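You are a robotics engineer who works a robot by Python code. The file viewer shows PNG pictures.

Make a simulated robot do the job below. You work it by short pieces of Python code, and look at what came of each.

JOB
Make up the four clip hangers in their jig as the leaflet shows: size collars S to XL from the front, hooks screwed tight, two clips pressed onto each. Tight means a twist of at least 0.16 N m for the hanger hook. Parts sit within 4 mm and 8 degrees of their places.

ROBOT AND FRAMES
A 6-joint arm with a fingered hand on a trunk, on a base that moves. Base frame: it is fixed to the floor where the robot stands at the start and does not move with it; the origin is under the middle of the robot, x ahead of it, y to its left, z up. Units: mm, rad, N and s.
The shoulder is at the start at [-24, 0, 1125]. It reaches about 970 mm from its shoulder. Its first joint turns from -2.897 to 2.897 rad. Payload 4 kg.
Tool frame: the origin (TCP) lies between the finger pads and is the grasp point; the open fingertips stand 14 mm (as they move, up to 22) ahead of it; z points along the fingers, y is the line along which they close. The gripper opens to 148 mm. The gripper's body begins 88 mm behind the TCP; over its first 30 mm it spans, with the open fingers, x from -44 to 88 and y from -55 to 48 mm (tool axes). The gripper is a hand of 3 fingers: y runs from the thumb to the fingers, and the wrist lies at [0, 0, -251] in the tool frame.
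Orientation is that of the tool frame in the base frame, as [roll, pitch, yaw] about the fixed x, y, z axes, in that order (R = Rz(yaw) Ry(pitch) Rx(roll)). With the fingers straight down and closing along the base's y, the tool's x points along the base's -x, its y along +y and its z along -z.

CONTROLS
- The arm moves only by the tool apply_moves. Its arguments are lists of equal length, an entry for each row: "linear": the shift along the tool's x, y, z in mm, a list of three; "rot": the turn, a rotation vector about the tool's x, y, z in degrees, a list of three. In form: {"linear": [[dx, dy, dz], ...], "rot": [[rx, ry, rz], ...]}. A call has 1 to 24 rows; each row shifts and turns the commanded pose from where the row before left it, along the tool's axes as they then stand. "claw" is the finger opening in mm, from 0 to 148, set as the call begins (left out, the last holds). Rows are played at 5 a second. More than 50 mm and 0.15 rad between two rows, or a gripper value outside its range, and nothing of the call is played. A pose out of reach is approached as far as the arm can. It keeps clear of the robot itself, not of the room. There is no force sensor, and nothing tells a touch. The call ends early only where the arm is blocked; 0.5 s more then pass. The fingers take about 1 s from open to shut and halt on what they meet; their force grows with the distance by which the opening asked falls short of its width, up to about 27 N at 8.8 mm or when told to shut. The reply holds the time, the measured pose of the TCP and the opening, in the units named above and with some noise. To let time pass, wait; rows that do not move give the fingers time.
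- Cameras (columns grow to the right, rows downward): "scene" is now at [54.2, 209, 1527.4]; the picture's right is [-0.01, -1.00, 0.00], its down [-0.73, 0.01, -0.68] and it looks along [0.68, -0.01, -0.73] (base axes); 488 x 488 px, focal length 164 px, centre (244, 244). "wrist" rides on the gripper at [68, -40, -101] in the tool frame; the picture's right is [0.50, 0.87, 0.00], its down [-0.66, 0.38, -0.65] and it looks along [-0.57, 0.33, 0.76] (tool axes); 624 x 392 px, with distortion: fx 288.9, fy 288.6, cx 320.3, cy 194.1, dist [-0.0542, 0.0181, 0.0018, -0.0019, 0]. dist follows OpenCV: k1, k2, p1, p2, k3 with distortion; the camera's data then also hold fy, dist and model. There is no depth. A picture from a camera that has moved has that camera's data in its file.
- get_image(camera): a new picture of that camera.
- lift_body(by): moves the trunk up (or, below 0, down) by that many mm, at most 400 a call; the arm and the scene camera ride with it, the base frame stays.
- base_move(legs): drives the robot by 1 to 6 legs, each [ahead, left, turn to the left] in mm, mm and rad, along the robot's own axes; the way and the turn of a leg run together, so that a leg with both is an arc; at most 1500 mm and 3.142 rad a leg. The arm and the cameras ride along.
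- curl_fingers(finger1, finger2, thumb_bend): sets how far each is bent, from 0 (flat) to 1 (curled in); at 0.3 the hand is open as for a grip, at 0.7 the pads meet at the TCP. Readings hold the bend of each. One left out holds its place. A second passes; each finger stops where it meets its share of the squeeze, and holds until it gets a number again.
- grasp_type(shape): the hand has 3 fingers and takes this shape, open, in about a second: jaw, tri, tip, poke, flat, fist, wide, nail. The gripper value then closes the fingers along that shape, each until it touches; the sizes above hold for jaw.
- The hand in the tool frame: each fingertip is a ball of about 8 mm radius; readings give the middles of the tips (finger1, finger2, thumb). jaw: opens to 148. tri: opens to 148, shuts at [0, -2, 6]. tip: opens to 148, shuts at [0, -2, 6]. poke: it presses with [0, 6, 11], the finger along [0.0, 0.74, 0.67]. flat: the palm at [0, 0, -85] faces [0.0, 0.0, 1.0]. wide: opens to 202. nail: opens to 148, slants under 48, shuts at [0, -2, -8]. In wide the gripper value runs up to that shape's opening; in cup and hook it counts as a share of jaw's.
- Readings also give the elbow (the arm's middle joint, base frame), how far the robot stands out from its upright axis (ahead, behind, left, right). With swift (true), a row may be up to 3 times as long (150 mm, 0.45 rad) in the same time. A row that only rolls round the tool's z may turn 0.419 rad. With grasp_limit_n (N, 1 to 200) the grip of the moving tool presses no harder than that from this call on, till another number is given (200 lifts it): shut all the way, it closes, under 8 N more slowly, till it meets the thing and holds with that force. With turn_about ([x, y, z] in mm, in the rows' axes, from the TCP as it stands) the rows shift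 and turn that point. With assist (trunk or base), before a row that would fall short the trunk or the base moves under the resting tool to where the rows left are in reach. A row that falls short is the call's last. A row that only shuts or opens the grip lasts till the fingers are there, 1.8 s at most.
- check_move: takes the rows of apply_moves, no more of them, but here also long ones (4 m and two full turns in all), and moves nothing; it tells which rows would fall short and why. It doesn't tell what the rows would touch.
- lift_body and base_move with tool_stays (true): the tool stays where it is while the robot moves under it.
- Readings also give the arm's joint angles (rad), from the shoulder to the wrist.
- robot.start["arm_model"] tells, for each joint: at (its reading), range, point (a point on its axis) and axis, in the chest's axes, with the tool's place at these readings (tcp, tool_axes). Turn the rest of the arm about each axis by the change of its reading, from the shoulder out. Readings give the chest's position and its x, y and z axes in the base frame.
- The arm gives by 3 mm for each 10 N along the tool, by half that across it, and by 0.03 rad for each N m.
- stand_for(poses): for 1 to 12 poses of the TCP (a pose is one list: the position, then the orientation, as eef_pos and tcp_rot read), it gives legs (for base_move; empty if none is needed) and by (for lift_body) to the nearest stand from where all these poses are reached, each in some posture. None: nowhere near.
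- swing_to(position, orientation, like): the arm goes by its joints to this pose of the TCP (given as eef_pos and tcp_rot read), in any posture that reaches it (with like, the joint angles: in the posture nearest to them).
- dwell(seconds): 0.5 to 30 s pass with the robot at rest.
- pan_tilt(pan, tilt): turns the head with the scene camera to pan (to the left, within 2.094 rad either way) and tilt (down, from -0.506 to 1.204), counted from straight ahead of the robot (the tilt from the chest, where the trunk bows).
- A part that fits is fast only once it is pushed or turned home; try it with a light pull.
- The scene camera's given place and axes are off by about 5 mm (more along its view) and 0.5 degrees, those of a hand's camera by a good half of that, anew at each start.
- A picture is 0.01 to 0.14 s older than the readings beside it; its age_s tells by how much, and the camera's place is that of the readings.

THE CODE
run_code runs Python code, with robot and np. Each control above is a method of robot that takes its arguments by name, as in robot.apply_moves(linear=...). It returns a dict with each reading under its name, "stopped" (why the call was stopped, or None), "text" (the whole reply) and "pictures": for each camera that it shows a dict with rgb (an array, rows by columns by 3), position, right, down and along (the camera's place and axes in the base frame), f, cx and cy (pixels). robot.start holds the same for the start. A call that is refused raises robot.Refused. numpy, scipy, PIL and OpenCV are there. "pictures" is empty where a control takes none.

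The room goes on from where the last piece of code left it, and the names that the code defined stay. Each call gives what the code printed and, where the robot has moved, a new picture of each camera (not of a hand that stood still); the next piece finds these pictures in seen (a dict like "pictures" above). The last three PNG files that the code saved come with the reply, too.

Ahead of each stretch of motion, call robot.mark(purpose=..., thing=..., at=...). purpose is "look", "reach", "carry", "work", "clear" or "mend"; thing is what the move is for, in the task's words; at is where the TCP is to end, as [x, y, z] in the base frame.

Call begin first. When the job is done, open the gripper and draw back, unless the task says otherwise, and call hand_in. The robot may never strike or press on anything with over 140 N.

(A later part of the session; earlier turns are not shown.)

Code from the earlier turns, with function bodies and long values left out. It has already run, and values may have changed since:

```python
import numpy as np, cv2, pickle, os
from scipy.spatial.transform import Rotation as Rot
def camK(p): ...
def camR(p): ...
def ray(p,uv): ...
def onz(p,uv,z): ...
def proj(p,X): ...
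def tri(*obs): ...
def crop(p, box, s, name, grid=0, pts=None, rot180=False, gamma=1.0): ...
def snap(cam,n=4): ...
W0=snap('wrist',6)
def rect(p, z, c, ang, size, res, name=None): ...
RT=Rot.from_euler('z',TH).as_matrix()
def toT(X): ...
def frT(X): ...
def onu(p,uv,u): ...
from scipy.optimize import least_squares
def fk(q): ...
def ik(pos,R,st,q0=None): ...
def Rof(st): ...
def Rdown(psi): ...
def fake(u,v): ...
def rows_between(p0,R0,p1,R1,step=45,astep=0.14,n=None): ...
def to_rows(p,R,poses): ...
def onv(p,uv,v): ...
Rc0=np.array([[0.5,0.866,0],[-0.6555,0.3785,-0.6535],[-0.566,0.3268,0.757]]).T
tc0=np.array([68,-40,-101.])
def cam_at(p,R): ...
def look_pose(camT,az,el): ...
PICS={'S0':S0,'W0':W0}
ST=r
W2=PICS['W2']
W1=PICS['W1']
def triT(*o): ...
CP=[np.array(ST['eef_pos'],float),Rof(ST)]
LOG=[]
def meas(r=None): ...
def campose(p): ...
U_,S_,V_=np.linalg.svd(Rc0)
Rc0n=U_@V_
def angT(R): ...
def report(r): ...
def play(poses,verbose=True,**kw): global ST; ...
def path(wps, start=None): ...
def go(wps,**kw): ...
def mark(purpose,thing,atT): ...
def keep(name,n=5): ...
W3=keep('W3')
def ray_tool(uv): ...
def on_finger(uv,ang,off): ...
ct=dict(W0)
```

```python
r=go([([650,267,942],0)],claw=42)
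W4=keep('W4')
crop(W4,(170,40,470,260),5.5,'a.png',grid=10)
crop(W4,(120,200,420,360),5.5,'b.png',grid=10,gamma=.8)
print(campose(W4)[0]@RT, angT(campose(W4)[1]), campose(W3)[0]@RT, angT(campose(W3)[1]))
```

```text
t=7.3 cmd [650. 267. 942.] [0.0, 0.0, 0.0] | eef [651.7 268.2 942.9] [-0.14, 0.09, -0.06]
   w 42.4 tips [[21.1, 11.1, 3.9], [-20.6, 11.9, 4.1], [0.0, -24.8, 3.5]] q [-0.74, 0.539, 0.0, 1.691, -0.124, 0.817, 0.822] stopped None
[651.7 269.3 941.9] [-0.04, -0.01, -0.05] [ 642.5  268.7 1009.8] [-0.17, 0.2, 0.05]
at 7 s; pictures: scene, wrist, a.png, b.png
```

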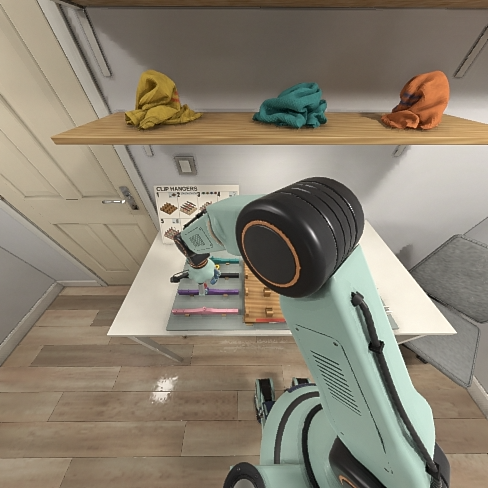

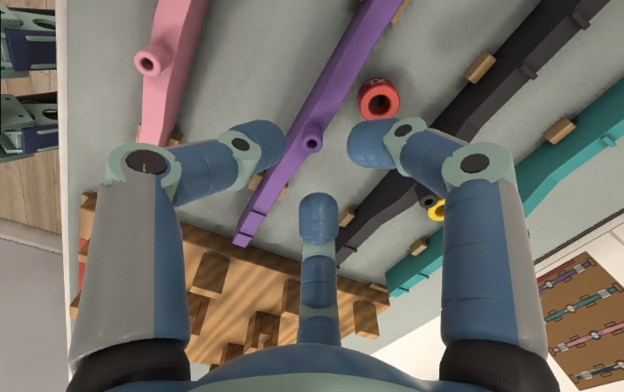

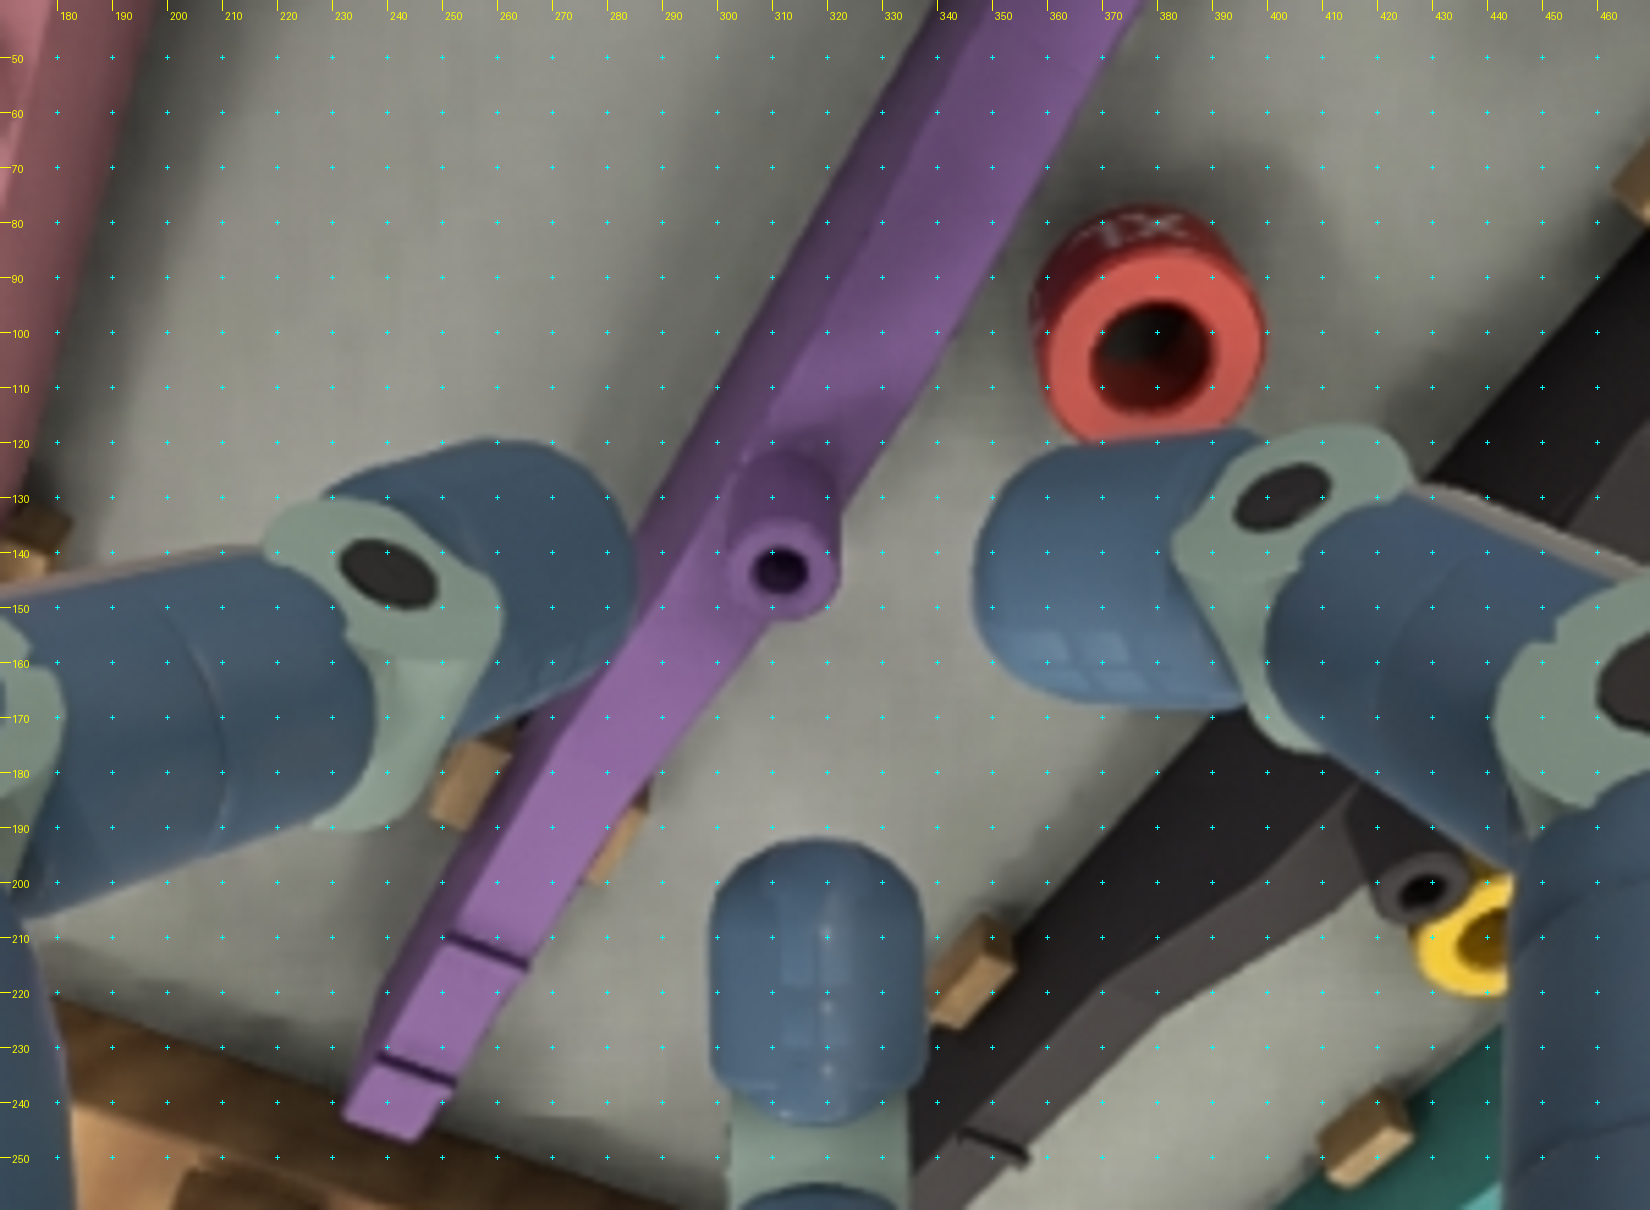

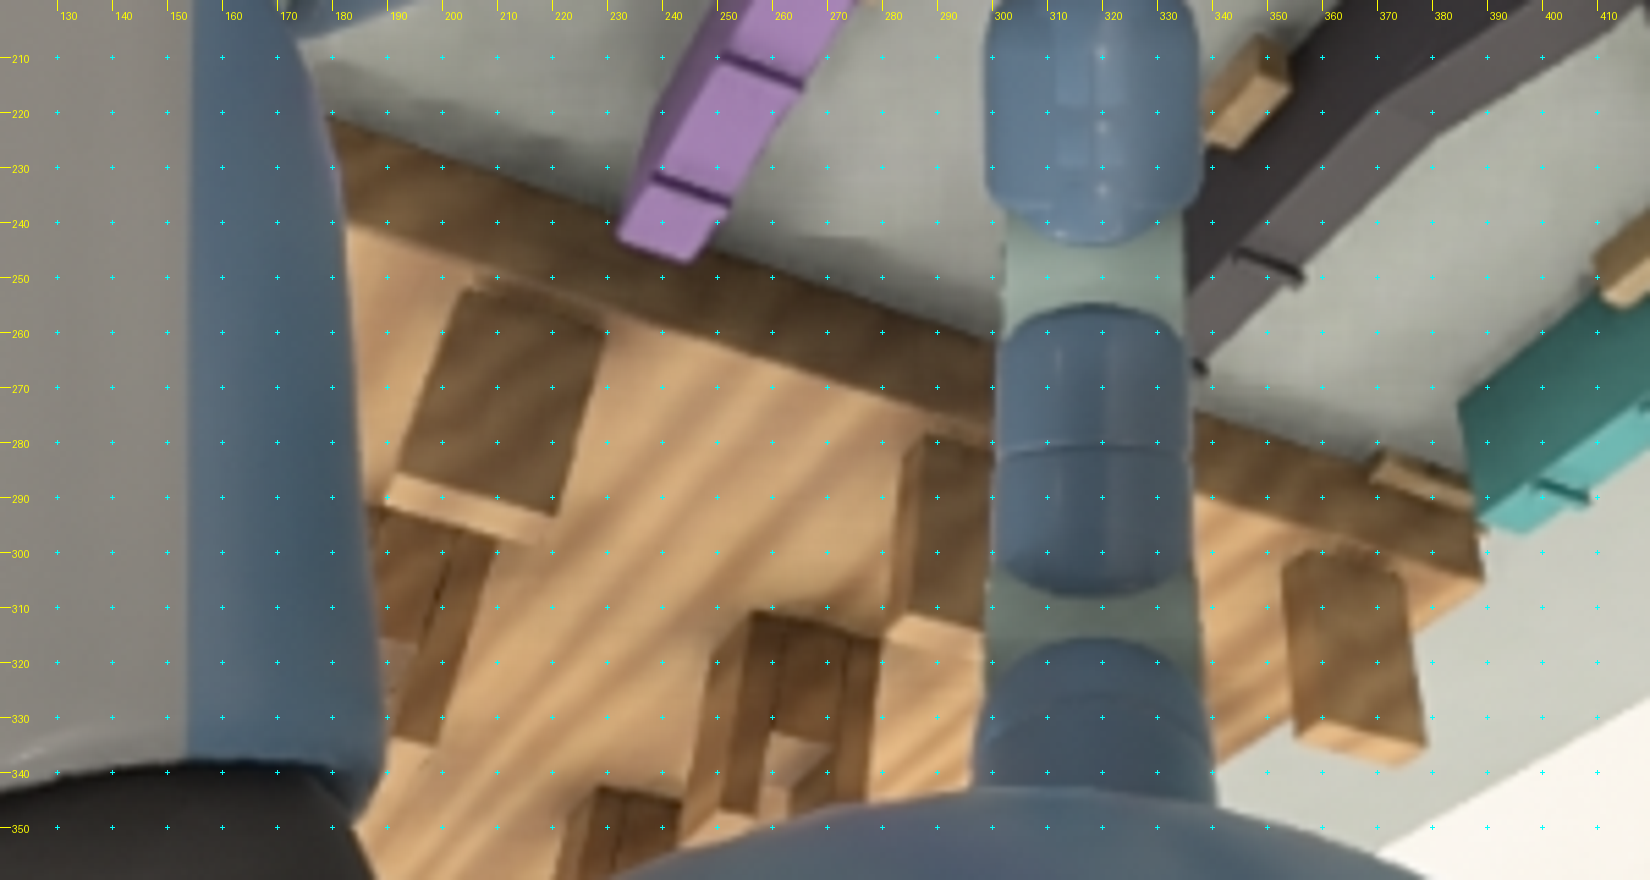

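```python
crop(W0,(140,90,300,270),8,'a.png',grid=10,gamma=.8)
crop(W1,(110,0,310,135),8,'b.png',grid=10,gamma=.8)
crop(W1,(220,0,480,120),6.5,'c.png',grid=10,gamma=.6)
```

```text
at 7 s; pictures: a.png, b.png, c.png
```

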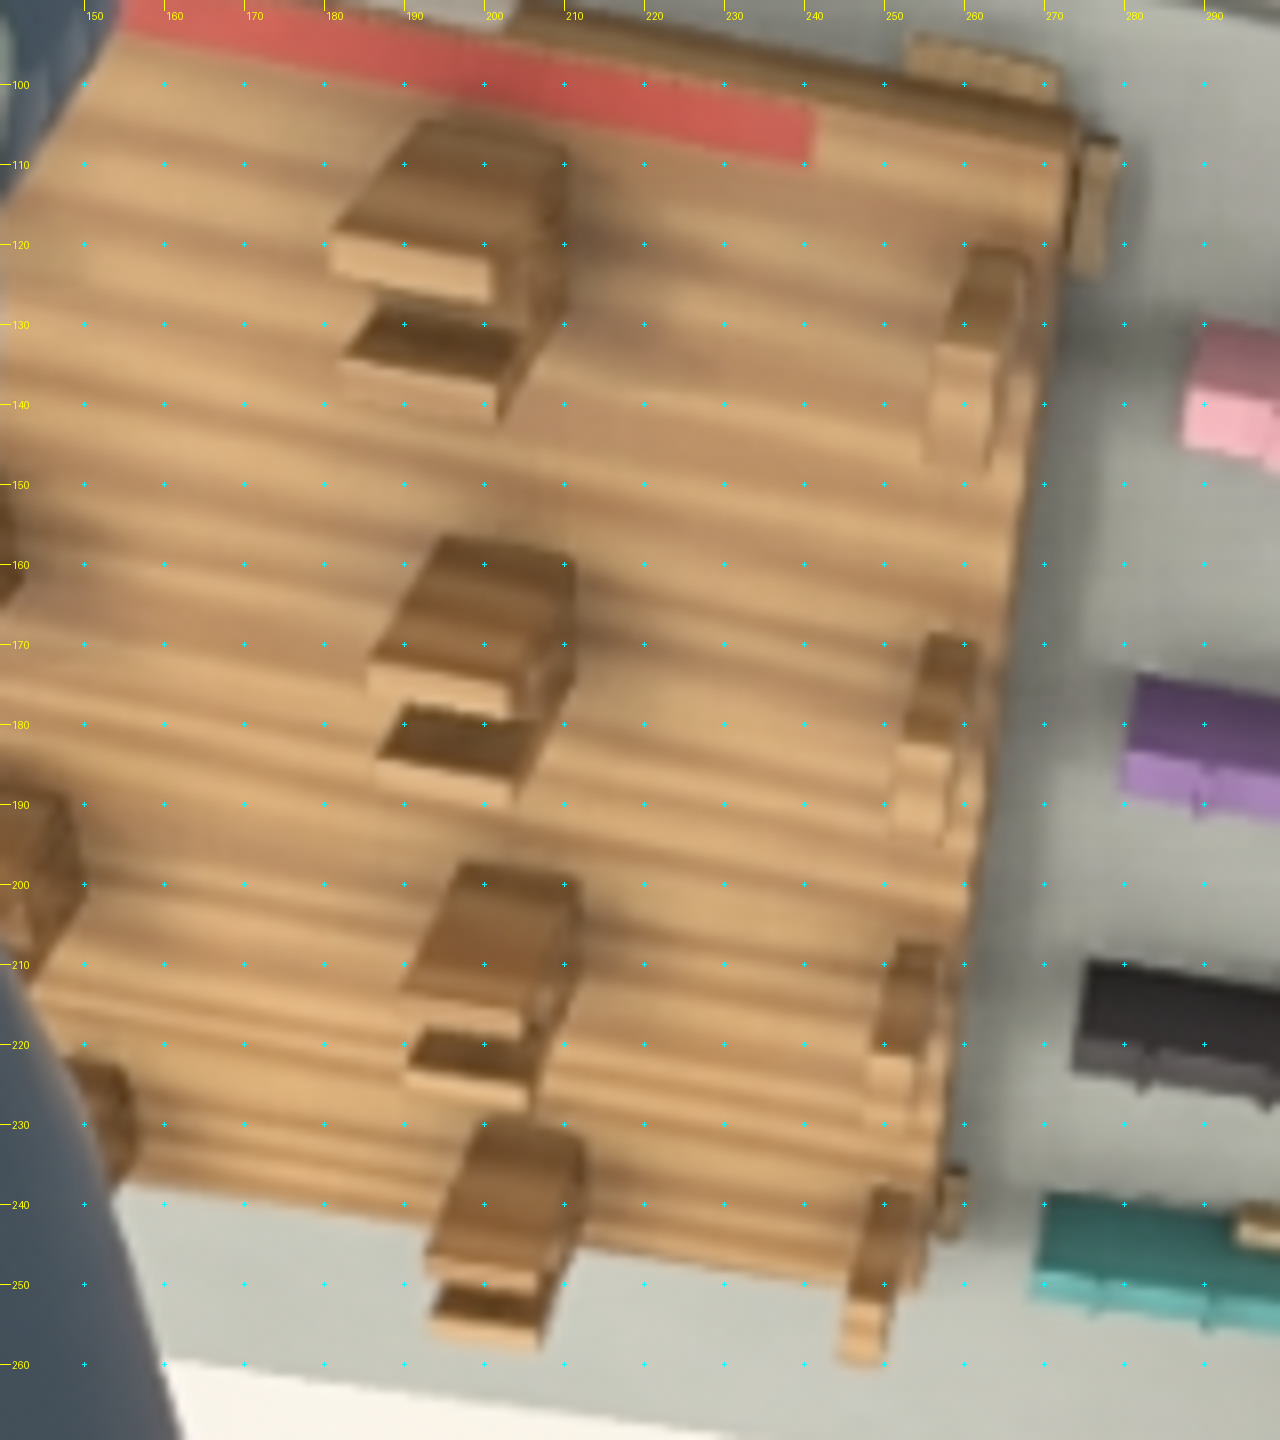

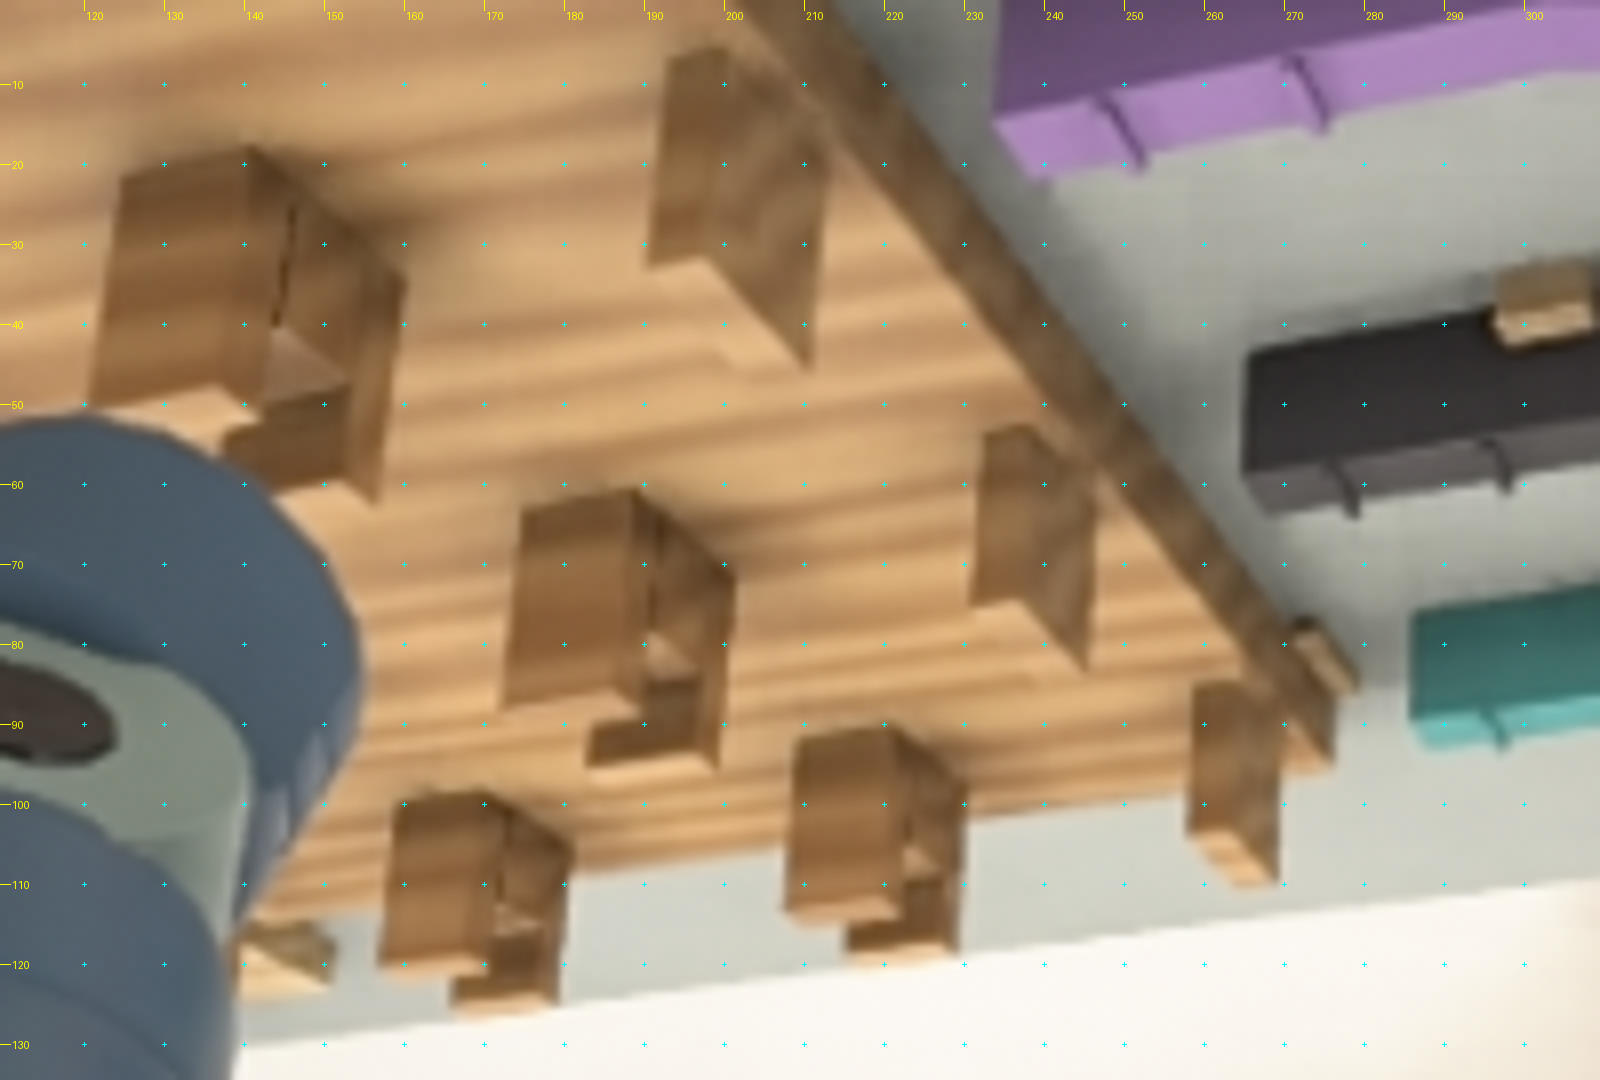

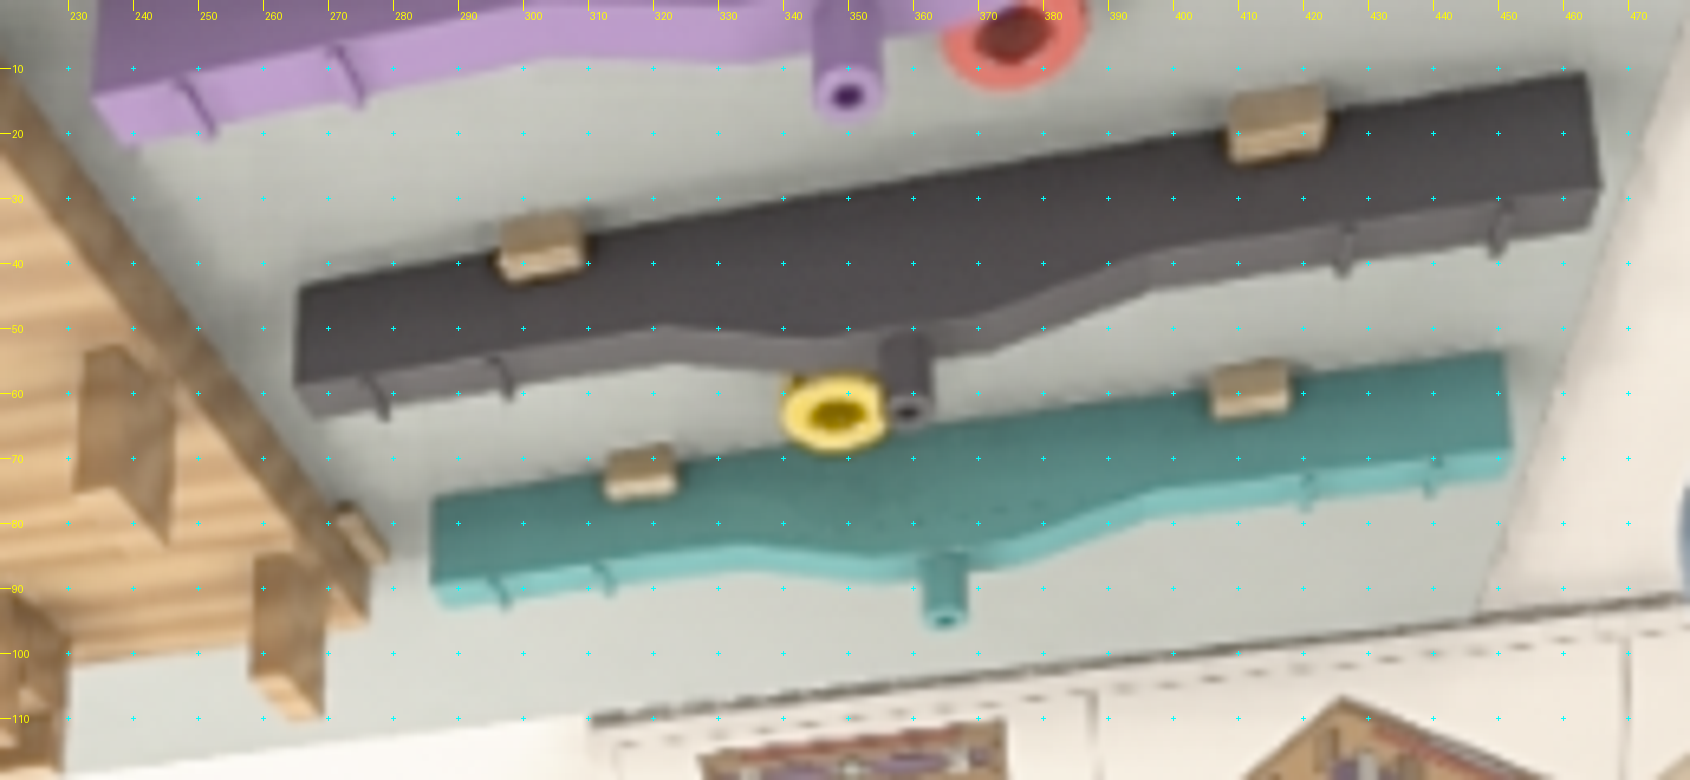

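```python
tc0=np.array([68.4,-39.5,-101.])
PICS['W0']['st']={k:v for k,v in robot.start.items() if k!='pictures'}
def px(box,s):
    return lambda x,y:(x/s+box[0]-.5,y/s+box[1]-.5)
OBS=[]
def ob(pic,f,lst,sig=0.6):
    for key,xy in lst: OBS.append((pic,key,np.array(f(*xy)),sig))
# keys: ('F',row,side,uface,vface,level) uface:-2 front outer,-1 front inner,1,2 ; ('E',row,side,uface,'i'/'o'); ('B',name,side,uface,level); ('P',name)
F=lambda *a:('F',)+a; E=lambda *a:('E',)+a; B=lambda *a:('B',)+a; Pn=lambda n:('P',n)
ob('W0',px((140,90),8),[(F(0,1,-2,-1,'t'),(330,232)),(F(0,1,-2,1,'t'),(493,258)),(F(0,1,1,-1,'t'),(342,357)),(F(0,1,1,1,'t'),(500,383)),(F(0,1,2,1,'t'),(500,422)),(F(0,1,-2,-1,'b'),(418,120)),(F(0,1,-2,1,'b'),(567,145)),
 (F(1,1,-2,-1,'t'),(370,660)),(F(1,1,-2,1,'t'),(513,683)),(F(1,1,-1,-1,'t'),(367,693)),(F(1,1,1,-1,'t'),(376,757)),(F(1,1,1,1,'t'),(513,781)),(F(1,1,2,1,'t'),(513,806)),(F(1,1,-2,-1,'b'),(440,535)),(F(1,1,-2,1,'b'),(575,555)),
 (F(2,1,-2,-1,'t'),(400,987)),(F(2,1,-2,1,'t'),(523,1006)),(F(2,1,1,-1,'t'),(405,1070)),(F(2,1,1,1,'t'),(527,1086)),(F(2,1,-2,-1,'b'),(458,862)),(F(2,1,-2,1,'b'),(580,877)),
 (F(3,1,-2,-1,'t'),(424,1255)),(F(3,1,-2,1,'t'),(540,1270)),(F(3,1,1,-1,'t'),(429,1315)),(F(3,1,1,1,'t'),(540,1328)),(F(3,1,2,1,'t'),(540,1350)),
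 (E(0,1,-1,'i'),(937,342)),(E(0,1,-1,'o'),(995,350)),(E(1,1,-1,'i'),(897,740)),(E(1,1,-1,'o'),(951,745)),(E(2,1,-1,'i'),(870,1052)),(E(2,1,-1,'o'),(912,1057)),(E(3,1,-1,'i'),(843,1300)),(E(3,1,-1,'o'),(885,1305)),(E(3,1,1,'i'),(838,1360)),(E(3,1,1,'o'),(881,1366)),
 (B('pink',-1,-1,'b'),(1200,318)),(B('pink',-1,-1,'t'),(1188,390)),(B('pink',-1,1,'t'),(1181,445)),(B('purple',-1,-1,'b'),(1137,672)),(B('purple',-1,-1,'t'),(1123,750)),(B('purple',-1,1,'t'),(1118,793)),
 (B('black',-1,-1,'b'),(1087,958)),(B('black',-1,-1,'t'),(1074,1038)),(B('black',-1,1,'t'),(1071,1071)),(B('teal',-1,-1,'b'),(1043,1190)),(B('teal',-1,-1,'t'),(1033,1270)),(B('teal',-1,1,'t'),(1030,1298))])
ob('W0',px((200,70),5),[(B('pink',1,-1,'b'),(1248,463)),(B('pink',1,-1,'t'),(1275,508)),(B('pink',1,1,'t'),(1257,540)),(B('purple',1,-1,'b'),(1133,652)),(B('purple',1,-1,'t'),(1152,697)),(B('purple',1,1,'t'),(1137,723)),
 (B('black',1,-1,'b'),(1037,803)),(B('black',1,-1,'t'),(1051,850)),(B('teal',1,-1,'b'),(957,932)),(B('teal',1,-1,'t'),(968,975)),(B('pink',0,0,'s'),(887,493)),(B('purple',0,0,'s'),(797,699)),(Pn('yellow'),(634,862)),(Pn('red'),(828,705))])
ob('W1',px((110,0),8),[(F(1,1,-2,-1,'b'),(122,180)),(F(1,1,-2,1,'b'),(252,145)),(F(1,1,2,1,'b'),(407,278)),(F(1,1,-2,1,'t'),(220,385)),(F(1,1,1,1,'t'),(343,482)),(F(1,1,2,1,'t'),(380,507)),(F(1,1,-1,1,'s'),(275,328)),(F(1,1,1,1,'s'),(352,383)),
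 (F(2,1,-2,-1,'b'),(522,510)),(F(2,1,-2,1,'b'),(637,487)),(F(2,1,2,1,'b'),(738,572)),(F(2,1,-2,-1,'t'),(500,710)),(F(2,1,-2,1,'t'),(615,692)),(F(2,1,1,-1,'t'),(587,768)),(F(2,1,1,1,'t'),(698,753)),(F(2,1,2,1,'t'),(719,770)),(F(2,1,1,1,'s'),(700,672)),
 (F(3,1,-2,-1,'b'),(795,740)),(F(3,1,-2,1,'b'),(893,725)),(F(3,1,2,1,'b'),(968,785)),(F(3,1,-2,-1,'t'),(783,910)),(F(3,1,-2,1,'t'),(888,897)),(F(3,1,1,-1,'t'),(845,955)),(F(3,1,1,1,'t'),(945,945)),(F(3,1,2,1,'t'),(960,955)),
 (F(3,-1,-2,-1,'b'),(393,797)),(F(3,-1,-2,1,'b'),(488,788)),(F(3,-1,2,1,'b'),(575,845)),(F(3,-1,-2,-1,'t'),(377,967)),(F(3,-1,-2,1,'t'),(478,955)),(F(3,-1,1,-1,'t'),(450,1005)),(F(3,-1,1,1,'t'),(545,995)),
 (E(1,1,-1,'i'),(646,268)),(E(1,1,-1,'o'),(705,257)),(E(1,1,1,'o'),(812,372)),(E(2,1,-1,'i'),(970,607)),(E(2,1,-1,'o'),(1020,600)),(E(2,1,1,'o'),(1088,673)),(E(3,1,-1,'i'),(1186,832)),(E(3,1,-1,'o'),(1228,828)),(E(3,1,1,'o'),(1280,884)),(E(3,1,1,'i'),(1238,888))])
ob('W1',px((220,0),6.5),[(B('purple',-1,-1,'t'),(92,97)),(B('purple',-1,1,'t'),(122,145)),(B('black',-1,-1,'b'),(300,287)),(B('black',-1,-1,'t'),(293,385)),(B('black',-1,1,'t'),(316,418)),(B('black',1,-1,'b'),(1585,72)),(B('black',1,-1,'t'),(1603,185)),(B('black',1,1,'t'),(1590,228)),
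 (B('teal',-1,-1,'b'),(432,497)),(B('teal',-1,-1,'t'),(429,583)),(B('teal',-1,1,'t'),(445,608)),(B('teal',1,-1,'b'),(1505,351)),(B('teal',1,-1,'t'),(1513,447)),(B('purple',0,0,'s'),(847,96)),(B('black',0,0,'s'),(907,411)),(B('teal',0,0,'s'),(945,620)),(Pn('yellow'),(836,414)),(Pn('red'),(1015,35))])
ob('W3',px((160,170),7),[(F(1,1,-2,1,'b'),(353,510)),(F(1,1,2,1,'b'),(516,562)),(F(1,1,-2,1,'t'),(287,703)),(F(1,1,-1,1,'t'),(333,712)),(F(1,1,1,1,'t'),(418,742)),(F(1,1,2,1,'t'),(465,752)),(F(1,1,-2,-1,'t'),(252,777)),(F(1,1,-1,-1,'t'),(298,786)),(F(1,1,1,-1,'t'),(384,813)),(F(1,1,2,-1,'t'),(424,822)),(F(1,1,-1,1,'s'),(360,637)),(F(1,1,1,1,'s'),(440,654)),
 (F(1,-1,-2,1,'b'),(218,790)),(F(1,-1,2,1,'b'),(360,828)),(F(1,-1,-2,1,'t'),(148,975)),(F(1,-1,-1,1,'t'),(190,982)),(F(1,-1,1,1,'t'),(265,1003)),(F(1,-1,2,1,'t'),(305,1010)),
 (F(2,1,-2,1,'b'),(785,651)),(F(2,1,2,1,'b'),(927,692)),(F(2,1,-2,1,'t'),(760,840)),(F(2,1,-1,1,'t'),(803,848)),(F(2,1,1,1,'t'),(875,873)),(F(2,1,2,1,'t'),(915,882)),(F(2,1,-2,-1,'t'),(712,903)),(F(2,1,-1,1,'s'),(812,768)),(F(2,1,1,1,'s'),(880,787)),
 (F(2,-1,-2,1,'b'),(597,897)),(F(2,-1,2,1,'b'),(722,928)),(F(2,-1,-2,1,'t'),(562,1075)),(F(2,-1,-1,1,'t'),(597,1081)),(F(2,-1,1,1,'t'),(665,1098)),(F(2,-1,2,1,'t'),(700,1105)),(F(2,-1,-2,-1,'t'),(527,1120)),
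 (E(1,1,-1,'o'),(457,397)),(E(1,1,1,'o'),(612,453)),(E(1,1,-1,'i'),(438,435)),(E(3,1,-1,'o'),(1418,728)),(E(3,1,1,'o'),(1526,767)),(E(3,1,-1,'i'),(1380,752)),(E(3,1,1,'i'),(1495,792)),(E(2,-1,-1,'i'),(447,1205)),(E(2,-1,1,'i'),(550,1225)),
 (B('teal',-1,-1,'b'),(1557,413)),(B('teal',-1,-1,'t'),(1577,523)),(B('teal',-1,1,'t'),(1625,540)),(B('black',-1,-1,'b'),(1165,247))])
ob('W3',px((180,0),6),[(B('pink',0,0,'s'),(198,230)),(B('purple',0,0,'s'),(875,596)),(Pn('red'),(1171,448)),(Pn('yellow'),(1486,993)),(B('purple',-1,-1,'t'),(463,1158)),(B('purple',-1,1,'t'),(527,1188))],.4)
ob('W3',px((0,0),2.5),[(B('teal',1,-1,'b'),(1441,101)),(B('teal',1,-1,'t'),(1500,120)),(B('teal',1,1,'t'),(1519,138))],1.)
ob('W4',px((120,200),5.5),[(E(1,1,-1,'o'),(395,474)),(E(1,1,1,'o'),(557,516)),(E(1,1,-1,'i'),(382,503)),(E(2,1,-1,'o'),(905,613)),(E(2,1,-1,'i'),(886,636)),(E(3,1,-1,'o'),(1327,720)),(E(3,1,1,'o'),(1428,745)),(E(3,1,-1,'i'),(1295,740)),(E(3,1,1,'i'),(1398,767)),
 (F(2,1,-2,1,'b'),(752,609)),(F(2,1,2,1,'b'),(884,638)),(F(2,1,-1,1,'s'),(770,731)),(F(2,1,1,1,'s'),(836,744)),(F(1,1,2,1,'t'),(438,745)),(F(1,1,2,1,'b'),(497,537)),(F(2,-1,-2,1,'b'),(597,786)),
 (B('teal',-1,-1,'b'),(1457,404)),(B('teal',-1,-1,'t'),(1478,520)),(B('teal',-1,1,'t'),(1527,535))])
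ob('W4',px((170,40),5.5),[(B('purple',0,0,'s'),(780,570)),(B('black',0,0,'s'),(1423,889)),(Pn('red'),(1152,357)),(B('purple',-1,-1,'t'),(341,1117)),(B('purple',-1,1,'t'),(415,1142))],.4)
OBS.append(('W4',B('pink',0,0,'s'),np.array([147.3,63.3]),1.))
PAR=dict(ju=690,jv=-22,ja=0,pitch=85,fv=52,fl=11,fo=14,fi=6.5,zb=885,zs=905,zt=920,ev=126,et=10,ew=14,ze=915,
  bl=125,bt=6,z0=868,h1=24,h3=50,pink_u=566,purple_u=645,black_u=725,teal_u=805,pink_v=269,purple_v=269,black_v=269,teal_v=269,pink_a=0,purple_a=0,black_a=0,teal_a=0)
FREE={'red':np.array([676,293,884.]),'yellow':np.array([772,249,884.])}
def r2(a,x,y): a=np.radians(a); return np.cos(a)*x-np.sin(a)*y, np.sin(a)*x+np.cos(a)*y
def jig(P,row,du,dv,z):
    x,y=r2(P['ja'],(row-1.5)*P['pitch']+du,dv); return np.array([P['ju']+x,P['jv']+y,z])
def point(P,FR,k):
    if k[0]=='F':
        _,row,side,uf,vf,lv=k
        return jig(P,row,np.sign(uf)*(P['fo'] if abs(uf)==2 else P['fi']),side*P['fv']+vf*P['fl'],P['z'+lv])
    if k[0]=='E':
        _,row,side,uf,io=k; return jig(P,row,uf*P['ew'],side*(P['ev']+(P['et'] if io=='o' else 0)),P['ze'])
    if k[0]=='B':
        _,n,side,uf,lv=k; x,y=r2(P[n+'_a'],uf*P['bt'],side*P['bl'])
        return np.array([P[n+'_u']+x,P[n+'_v']+y,P['z0']+{'b':0,'t':P['h1'],'s':P['h3']}[lv]])
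    if k[0]=='P': return FR[k[1]]
    if k[0]=='X': return k[1](P,FR)
def reading(p):
    p1,R1=meas(p['st']); p2,R2=campose(p)
    return toT(.35*p1+.65*p2), RT.T@R2@Rot.from_rotvec(.35*Rot.from_matrix(R2.T@R1).as_rotvec()).as_matrix()
KW,DW=camK(W0)
def pj(Xc):
    x=Xc[...,0]/Xc[...,2]; y=Xc[...,1]/Xc[...,2]; r=x*x+y*y; k=1+DW[0]*r+DW[1]*r*r
    xd=x*k+2*DW[2]*x*y+DW[3]*(r+2*x*x); yd=y*k+DW[2]*(r+2*y*y)+2*DW[3]*x*y
    return np.stack([KW[0,0]*xd+KW[0,2],KW[1,1]*yd+KW[1,2]],-1)
MOUNT=np.zeros(6); BASEOFF=np.zeros(3); DPOSE={}
def rv(v): return Rot.from_rotvec(np.radians(v)).as_matrix()
EXTRA=[]
def BA(show=True,basesig=(2.,2.,.2)):
    global MOUNT,BASEOFF
    pics=sorted({o[0] for o in OBS}); rd={n:reading(PICS[n]) for n in pics}
    pk=list(PAR); fk_=list(FREE)
    x0=np.r_[MOUNT,BASEOFF,[PAR[k] for k in pk],np.ravel([FREE[k] for k in fk_]),np.ravel([DPOSE.get(n,np.zeros(6)) for n in pics])]
    by={n:[o for o in OBS if o[0]==n] for n in pics}
    def un(x):
        i=9; P=dict(zip(pk,x[i:i+len(pk)])); i+=len(pk); FR=dict(zip(fk_,x[i:i+3*len(fk_)].reshape(-1,3))); i+=3*len(fk_)
        return x[:6],x[6:9],P,FR,dict(zip(pics,x[i:].reshape(-1,6)))
    def f(x,detail=False):
        m,b,P,FR,D=un(x); out=[];det=[]
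        for n in pics:
            p,R=rd[n]; p=p+D[n][:3]; R=rv(D[n][3:])@R
            if n in('W0','W1'): Q=rv([0,0,b[2]]); p=Q@p+[b[0],b[1],0]; R=Q@R
            c=p+R@(tc0+m[:3]); M=R@rv(m[3:])@Rc0n
            X=np.array([point(P,FR,o[1]) for o in by[n]])
            e=pj((X-c)@M)-np.array([o[2] for o in by[n]]); det+=list(zip(by[n],e))
            out.append((e/np.array([o[3] for o in by[n]])[:,None]).ravel()); out.append(D[n]/[.5,.5,.5,.1,.1,.1])
        out.append(m/[2.5,2.5,2.5,.35,.35,.35]); out.append(b/basesig); out.append((x[9:9+len(pk)]-x0[9:9+len(pk)])/50)
        for g in EXTRA: out.append(np.ravel(g(m,P,FR)))
        return det if detail else np.concatenate(out)
    s=least_squares(f,x0,loss='soft_l1',f_scale=1.5); m,b,P,FR,D=un(s.x)
    sd=un(np.sqrt(np.diag(np.linalg.pinv(s.jac.T@s.jac))))
    MOUNT,BASEOFF=m.copy(),b.copy(); PAR.update(P); FREE.update(FR); DPOSE.update(D)
    det=f(s.x,True)
    if show:
        print('rms',np.sqrt(np.mean([e**2 for o,e in det])),'mount',np.round(m,2).tolist(),np.round(sd[0],2).tolist(),'base',np.round(b,2).tolist())
        print({k:(round(float(P[k]),2),round(float(sd[2][k]),2)) for k in pk}); print({k:np.round(v,1).tolist() for k,v in FR.items()})
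        print({k:np.round(v,2).tolist() for k,v in D.items()})
        print([(o[0],o[1],np.round(e,1).tolist()) for o,e in det if np.abs(e).max()>1.6])
BA()
```

```text
rms 0.28892707560574105 mount [-0.05, 0.47, -2.89, -0.13, 0.04, 0.31] [1.06, 1.6, 1.49, 0.09, 0.09, 0.18] base [-1.03, 0.48, 0.02]
{'ju': (674.92, 1.63), 'jv': (-20.37, 1.44), 'ja': (-0.25, 0.2), 'pitch': (79.85, 0.35), 'fv': (49.84, 0.3), 'fl': (11.62, 0.13), 'fo': (14.14, 0.13), 'fi': (6.96, 0.16), 'zb': (892.07, 1.84), 'zs': (914.86, 1.79), 'zt': (930.53, 1.75), 'ev': (125.87, 0.57), 'et': (8.98, 0.31), 'ew': (11.52, 0.15), 'ze': (924.57, 1.74), 'bl': (124.46, 0.52), 'bt': (5.61, 0.14), 'z0': (872.68, 1.91), 'h1': (23.92, 0.38), 'h3': (46.67, 0.52), 'pink_u': (566.47, 1.56), 'purple_u': (646.19, 1.59), 'black_u': (726.07, 1.74), 'teal_u': (806.29, 1.93), 'pink_v': (269.39, 1.06), 'purple_v': (269.09, 1.03), 'black_v': (268.86, 1.06), 'teal_v': (268.42, 1.17), 'pink_a': (-0.06, 0.28), 'purple_a': (-0.15, 0.22), 'black_a': (-0.22, 0.27), 'teal_a': (-0.28, 0.26)}
{'red': [677.0, 293.5, 885.5], 'yellow': [773.3, 248.7, 884.7]}
{'W0': [0.08, -0.13, -0.16, -0.06, 0.03, -0.01], 'W1': [-0.14, 0.16, 0.06, 0.01, -0.07, -0.02], 'W3': [0.05, -0.0, -0.03, 0.04, -0.03, 0.01], 'W4': [0.01, -0.03, 0.12, 0.01, -0.0, 0.01]}
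[]
at 7 s; pictures: none, as the robot has not moved
```

```python
def calcam(name):
    # calibrated camera of a kept picture, in the T frame
    P=PICS[name]; p,R=reading(P); d=DPOSE.get(name,np.zeros(6)); p=p+d[:3]; R=rv(d[3:])@R
    if name in('W0','W1'): Q=rv([0,0,BASEOFF[2]]); p=Q@p+[BASEOFF[0],BASEOFF[1],0]; R=Q@R
    c=dict(P); M=R@rv(MOUNT[3:])@Rc0n; c['position']=p+R@(tc0+MOUNT[:3]); c['right'],c['down'],c['along']=M.T; c['tp']=p; c['tR']=R
    return c
c4=calcam('W4'); c1=calcam('W1')
f=px((220,0),6.5)
for xy in [(670,325),(820,338),(985,315),(1150,258)]:
    o,d=ray(c1,f(*xy)); X=o+d*(PAR['black_u']-PAR['bt']-o[0])/d[0]; print(X-[0,PAR['black_v'],PAR['z0']])
r=go([([650,267.5,901],0,20)])
W5=keep('W5'); print(reading(W5)[0])
crop(W5,(170,60,470,290),5.5,'a.png',grid=10)
```

```text
[720.5 -45.1  23.9]
[720.5 -15.7  32.1]
[720.5  15.5  32.6]
[720.5  46.   25.8]
t=8.3 cmd [650.  267.5 901. ] [0.0, 0.0, 0.0] | eef [649.7 269.1 902.1] [-0.14, 0.09, -0.06]
   w 41.6 tips [[25.7, 14.0, 6.3], [-25.0, 13.3, 6.2], [-0.1, -29.3, 5.7]] q [-0.737, 0.609, 0.0, 1.707, -0.134, 0.728, 0.834] stopped None
[649.9 269.4 900.7]
at 8 s; pictures: scene, wrist, a.png
```

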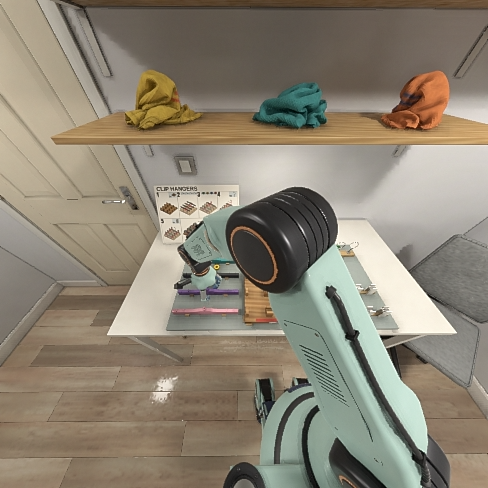

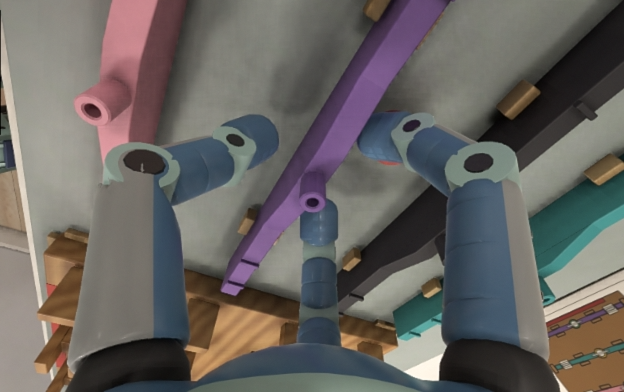

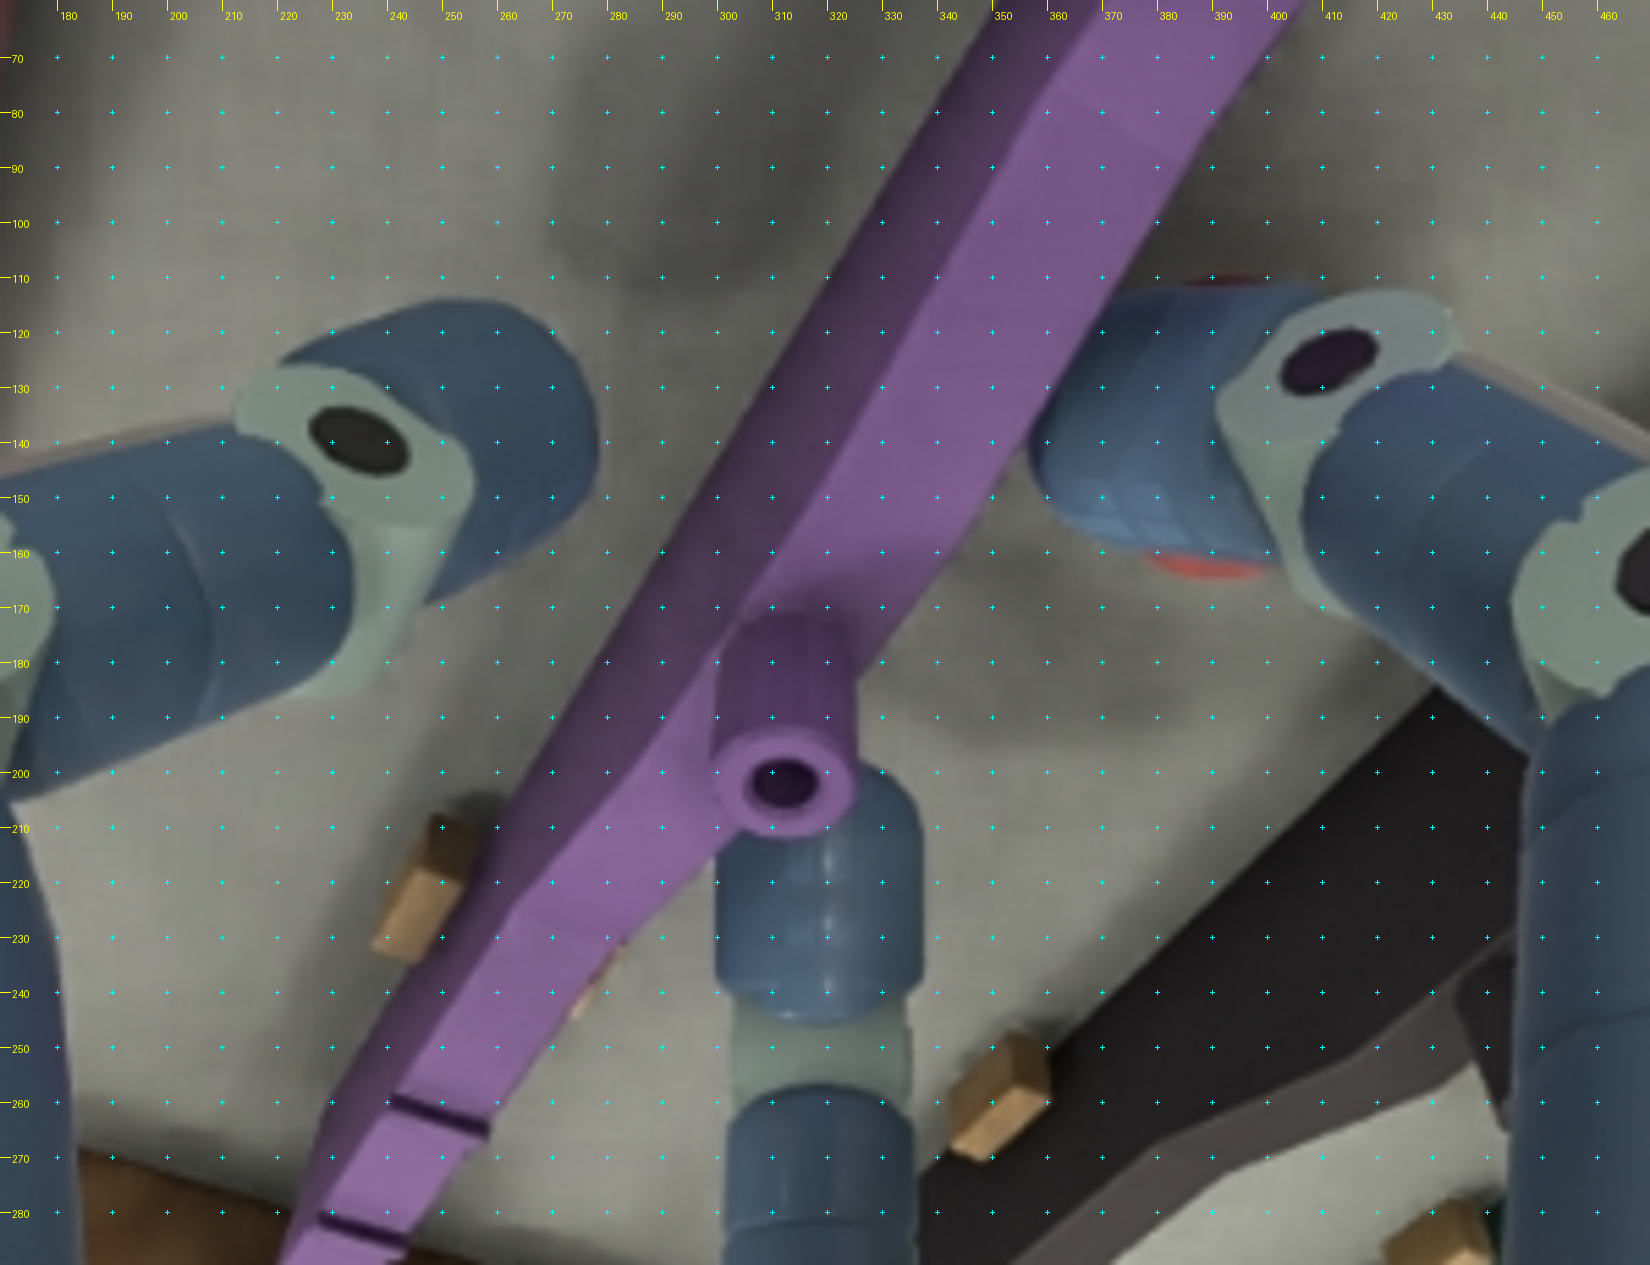

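```python
r=go([([650,267.5,902],0,20)],claw=0,grasp_limit_n=14)
W6=keep('W6'); print(reading(W6)[0])
crop(W6,(170,60,470,310),5.5,'a.png',grid=10)
```

```text
t=9.0 cmd [650.  267.5 902. ] [0.0, 0.0, 0.0] | eef [649.8 269.2 901.8] [-0.14, 0.09, 0.06]
   w 27.3 tips [[19.2, 11.0, 5.7], [-19.4, 11.0, 6.9], [-0.2, -20.9, 6.5]] q [-0.737, 0.607, 0.0, 1.709, -0.134, 0.73, 0.834] stopped None
[650.  269.4 901.3]
at 9 s; pictures: scene, wrist, a.png
```

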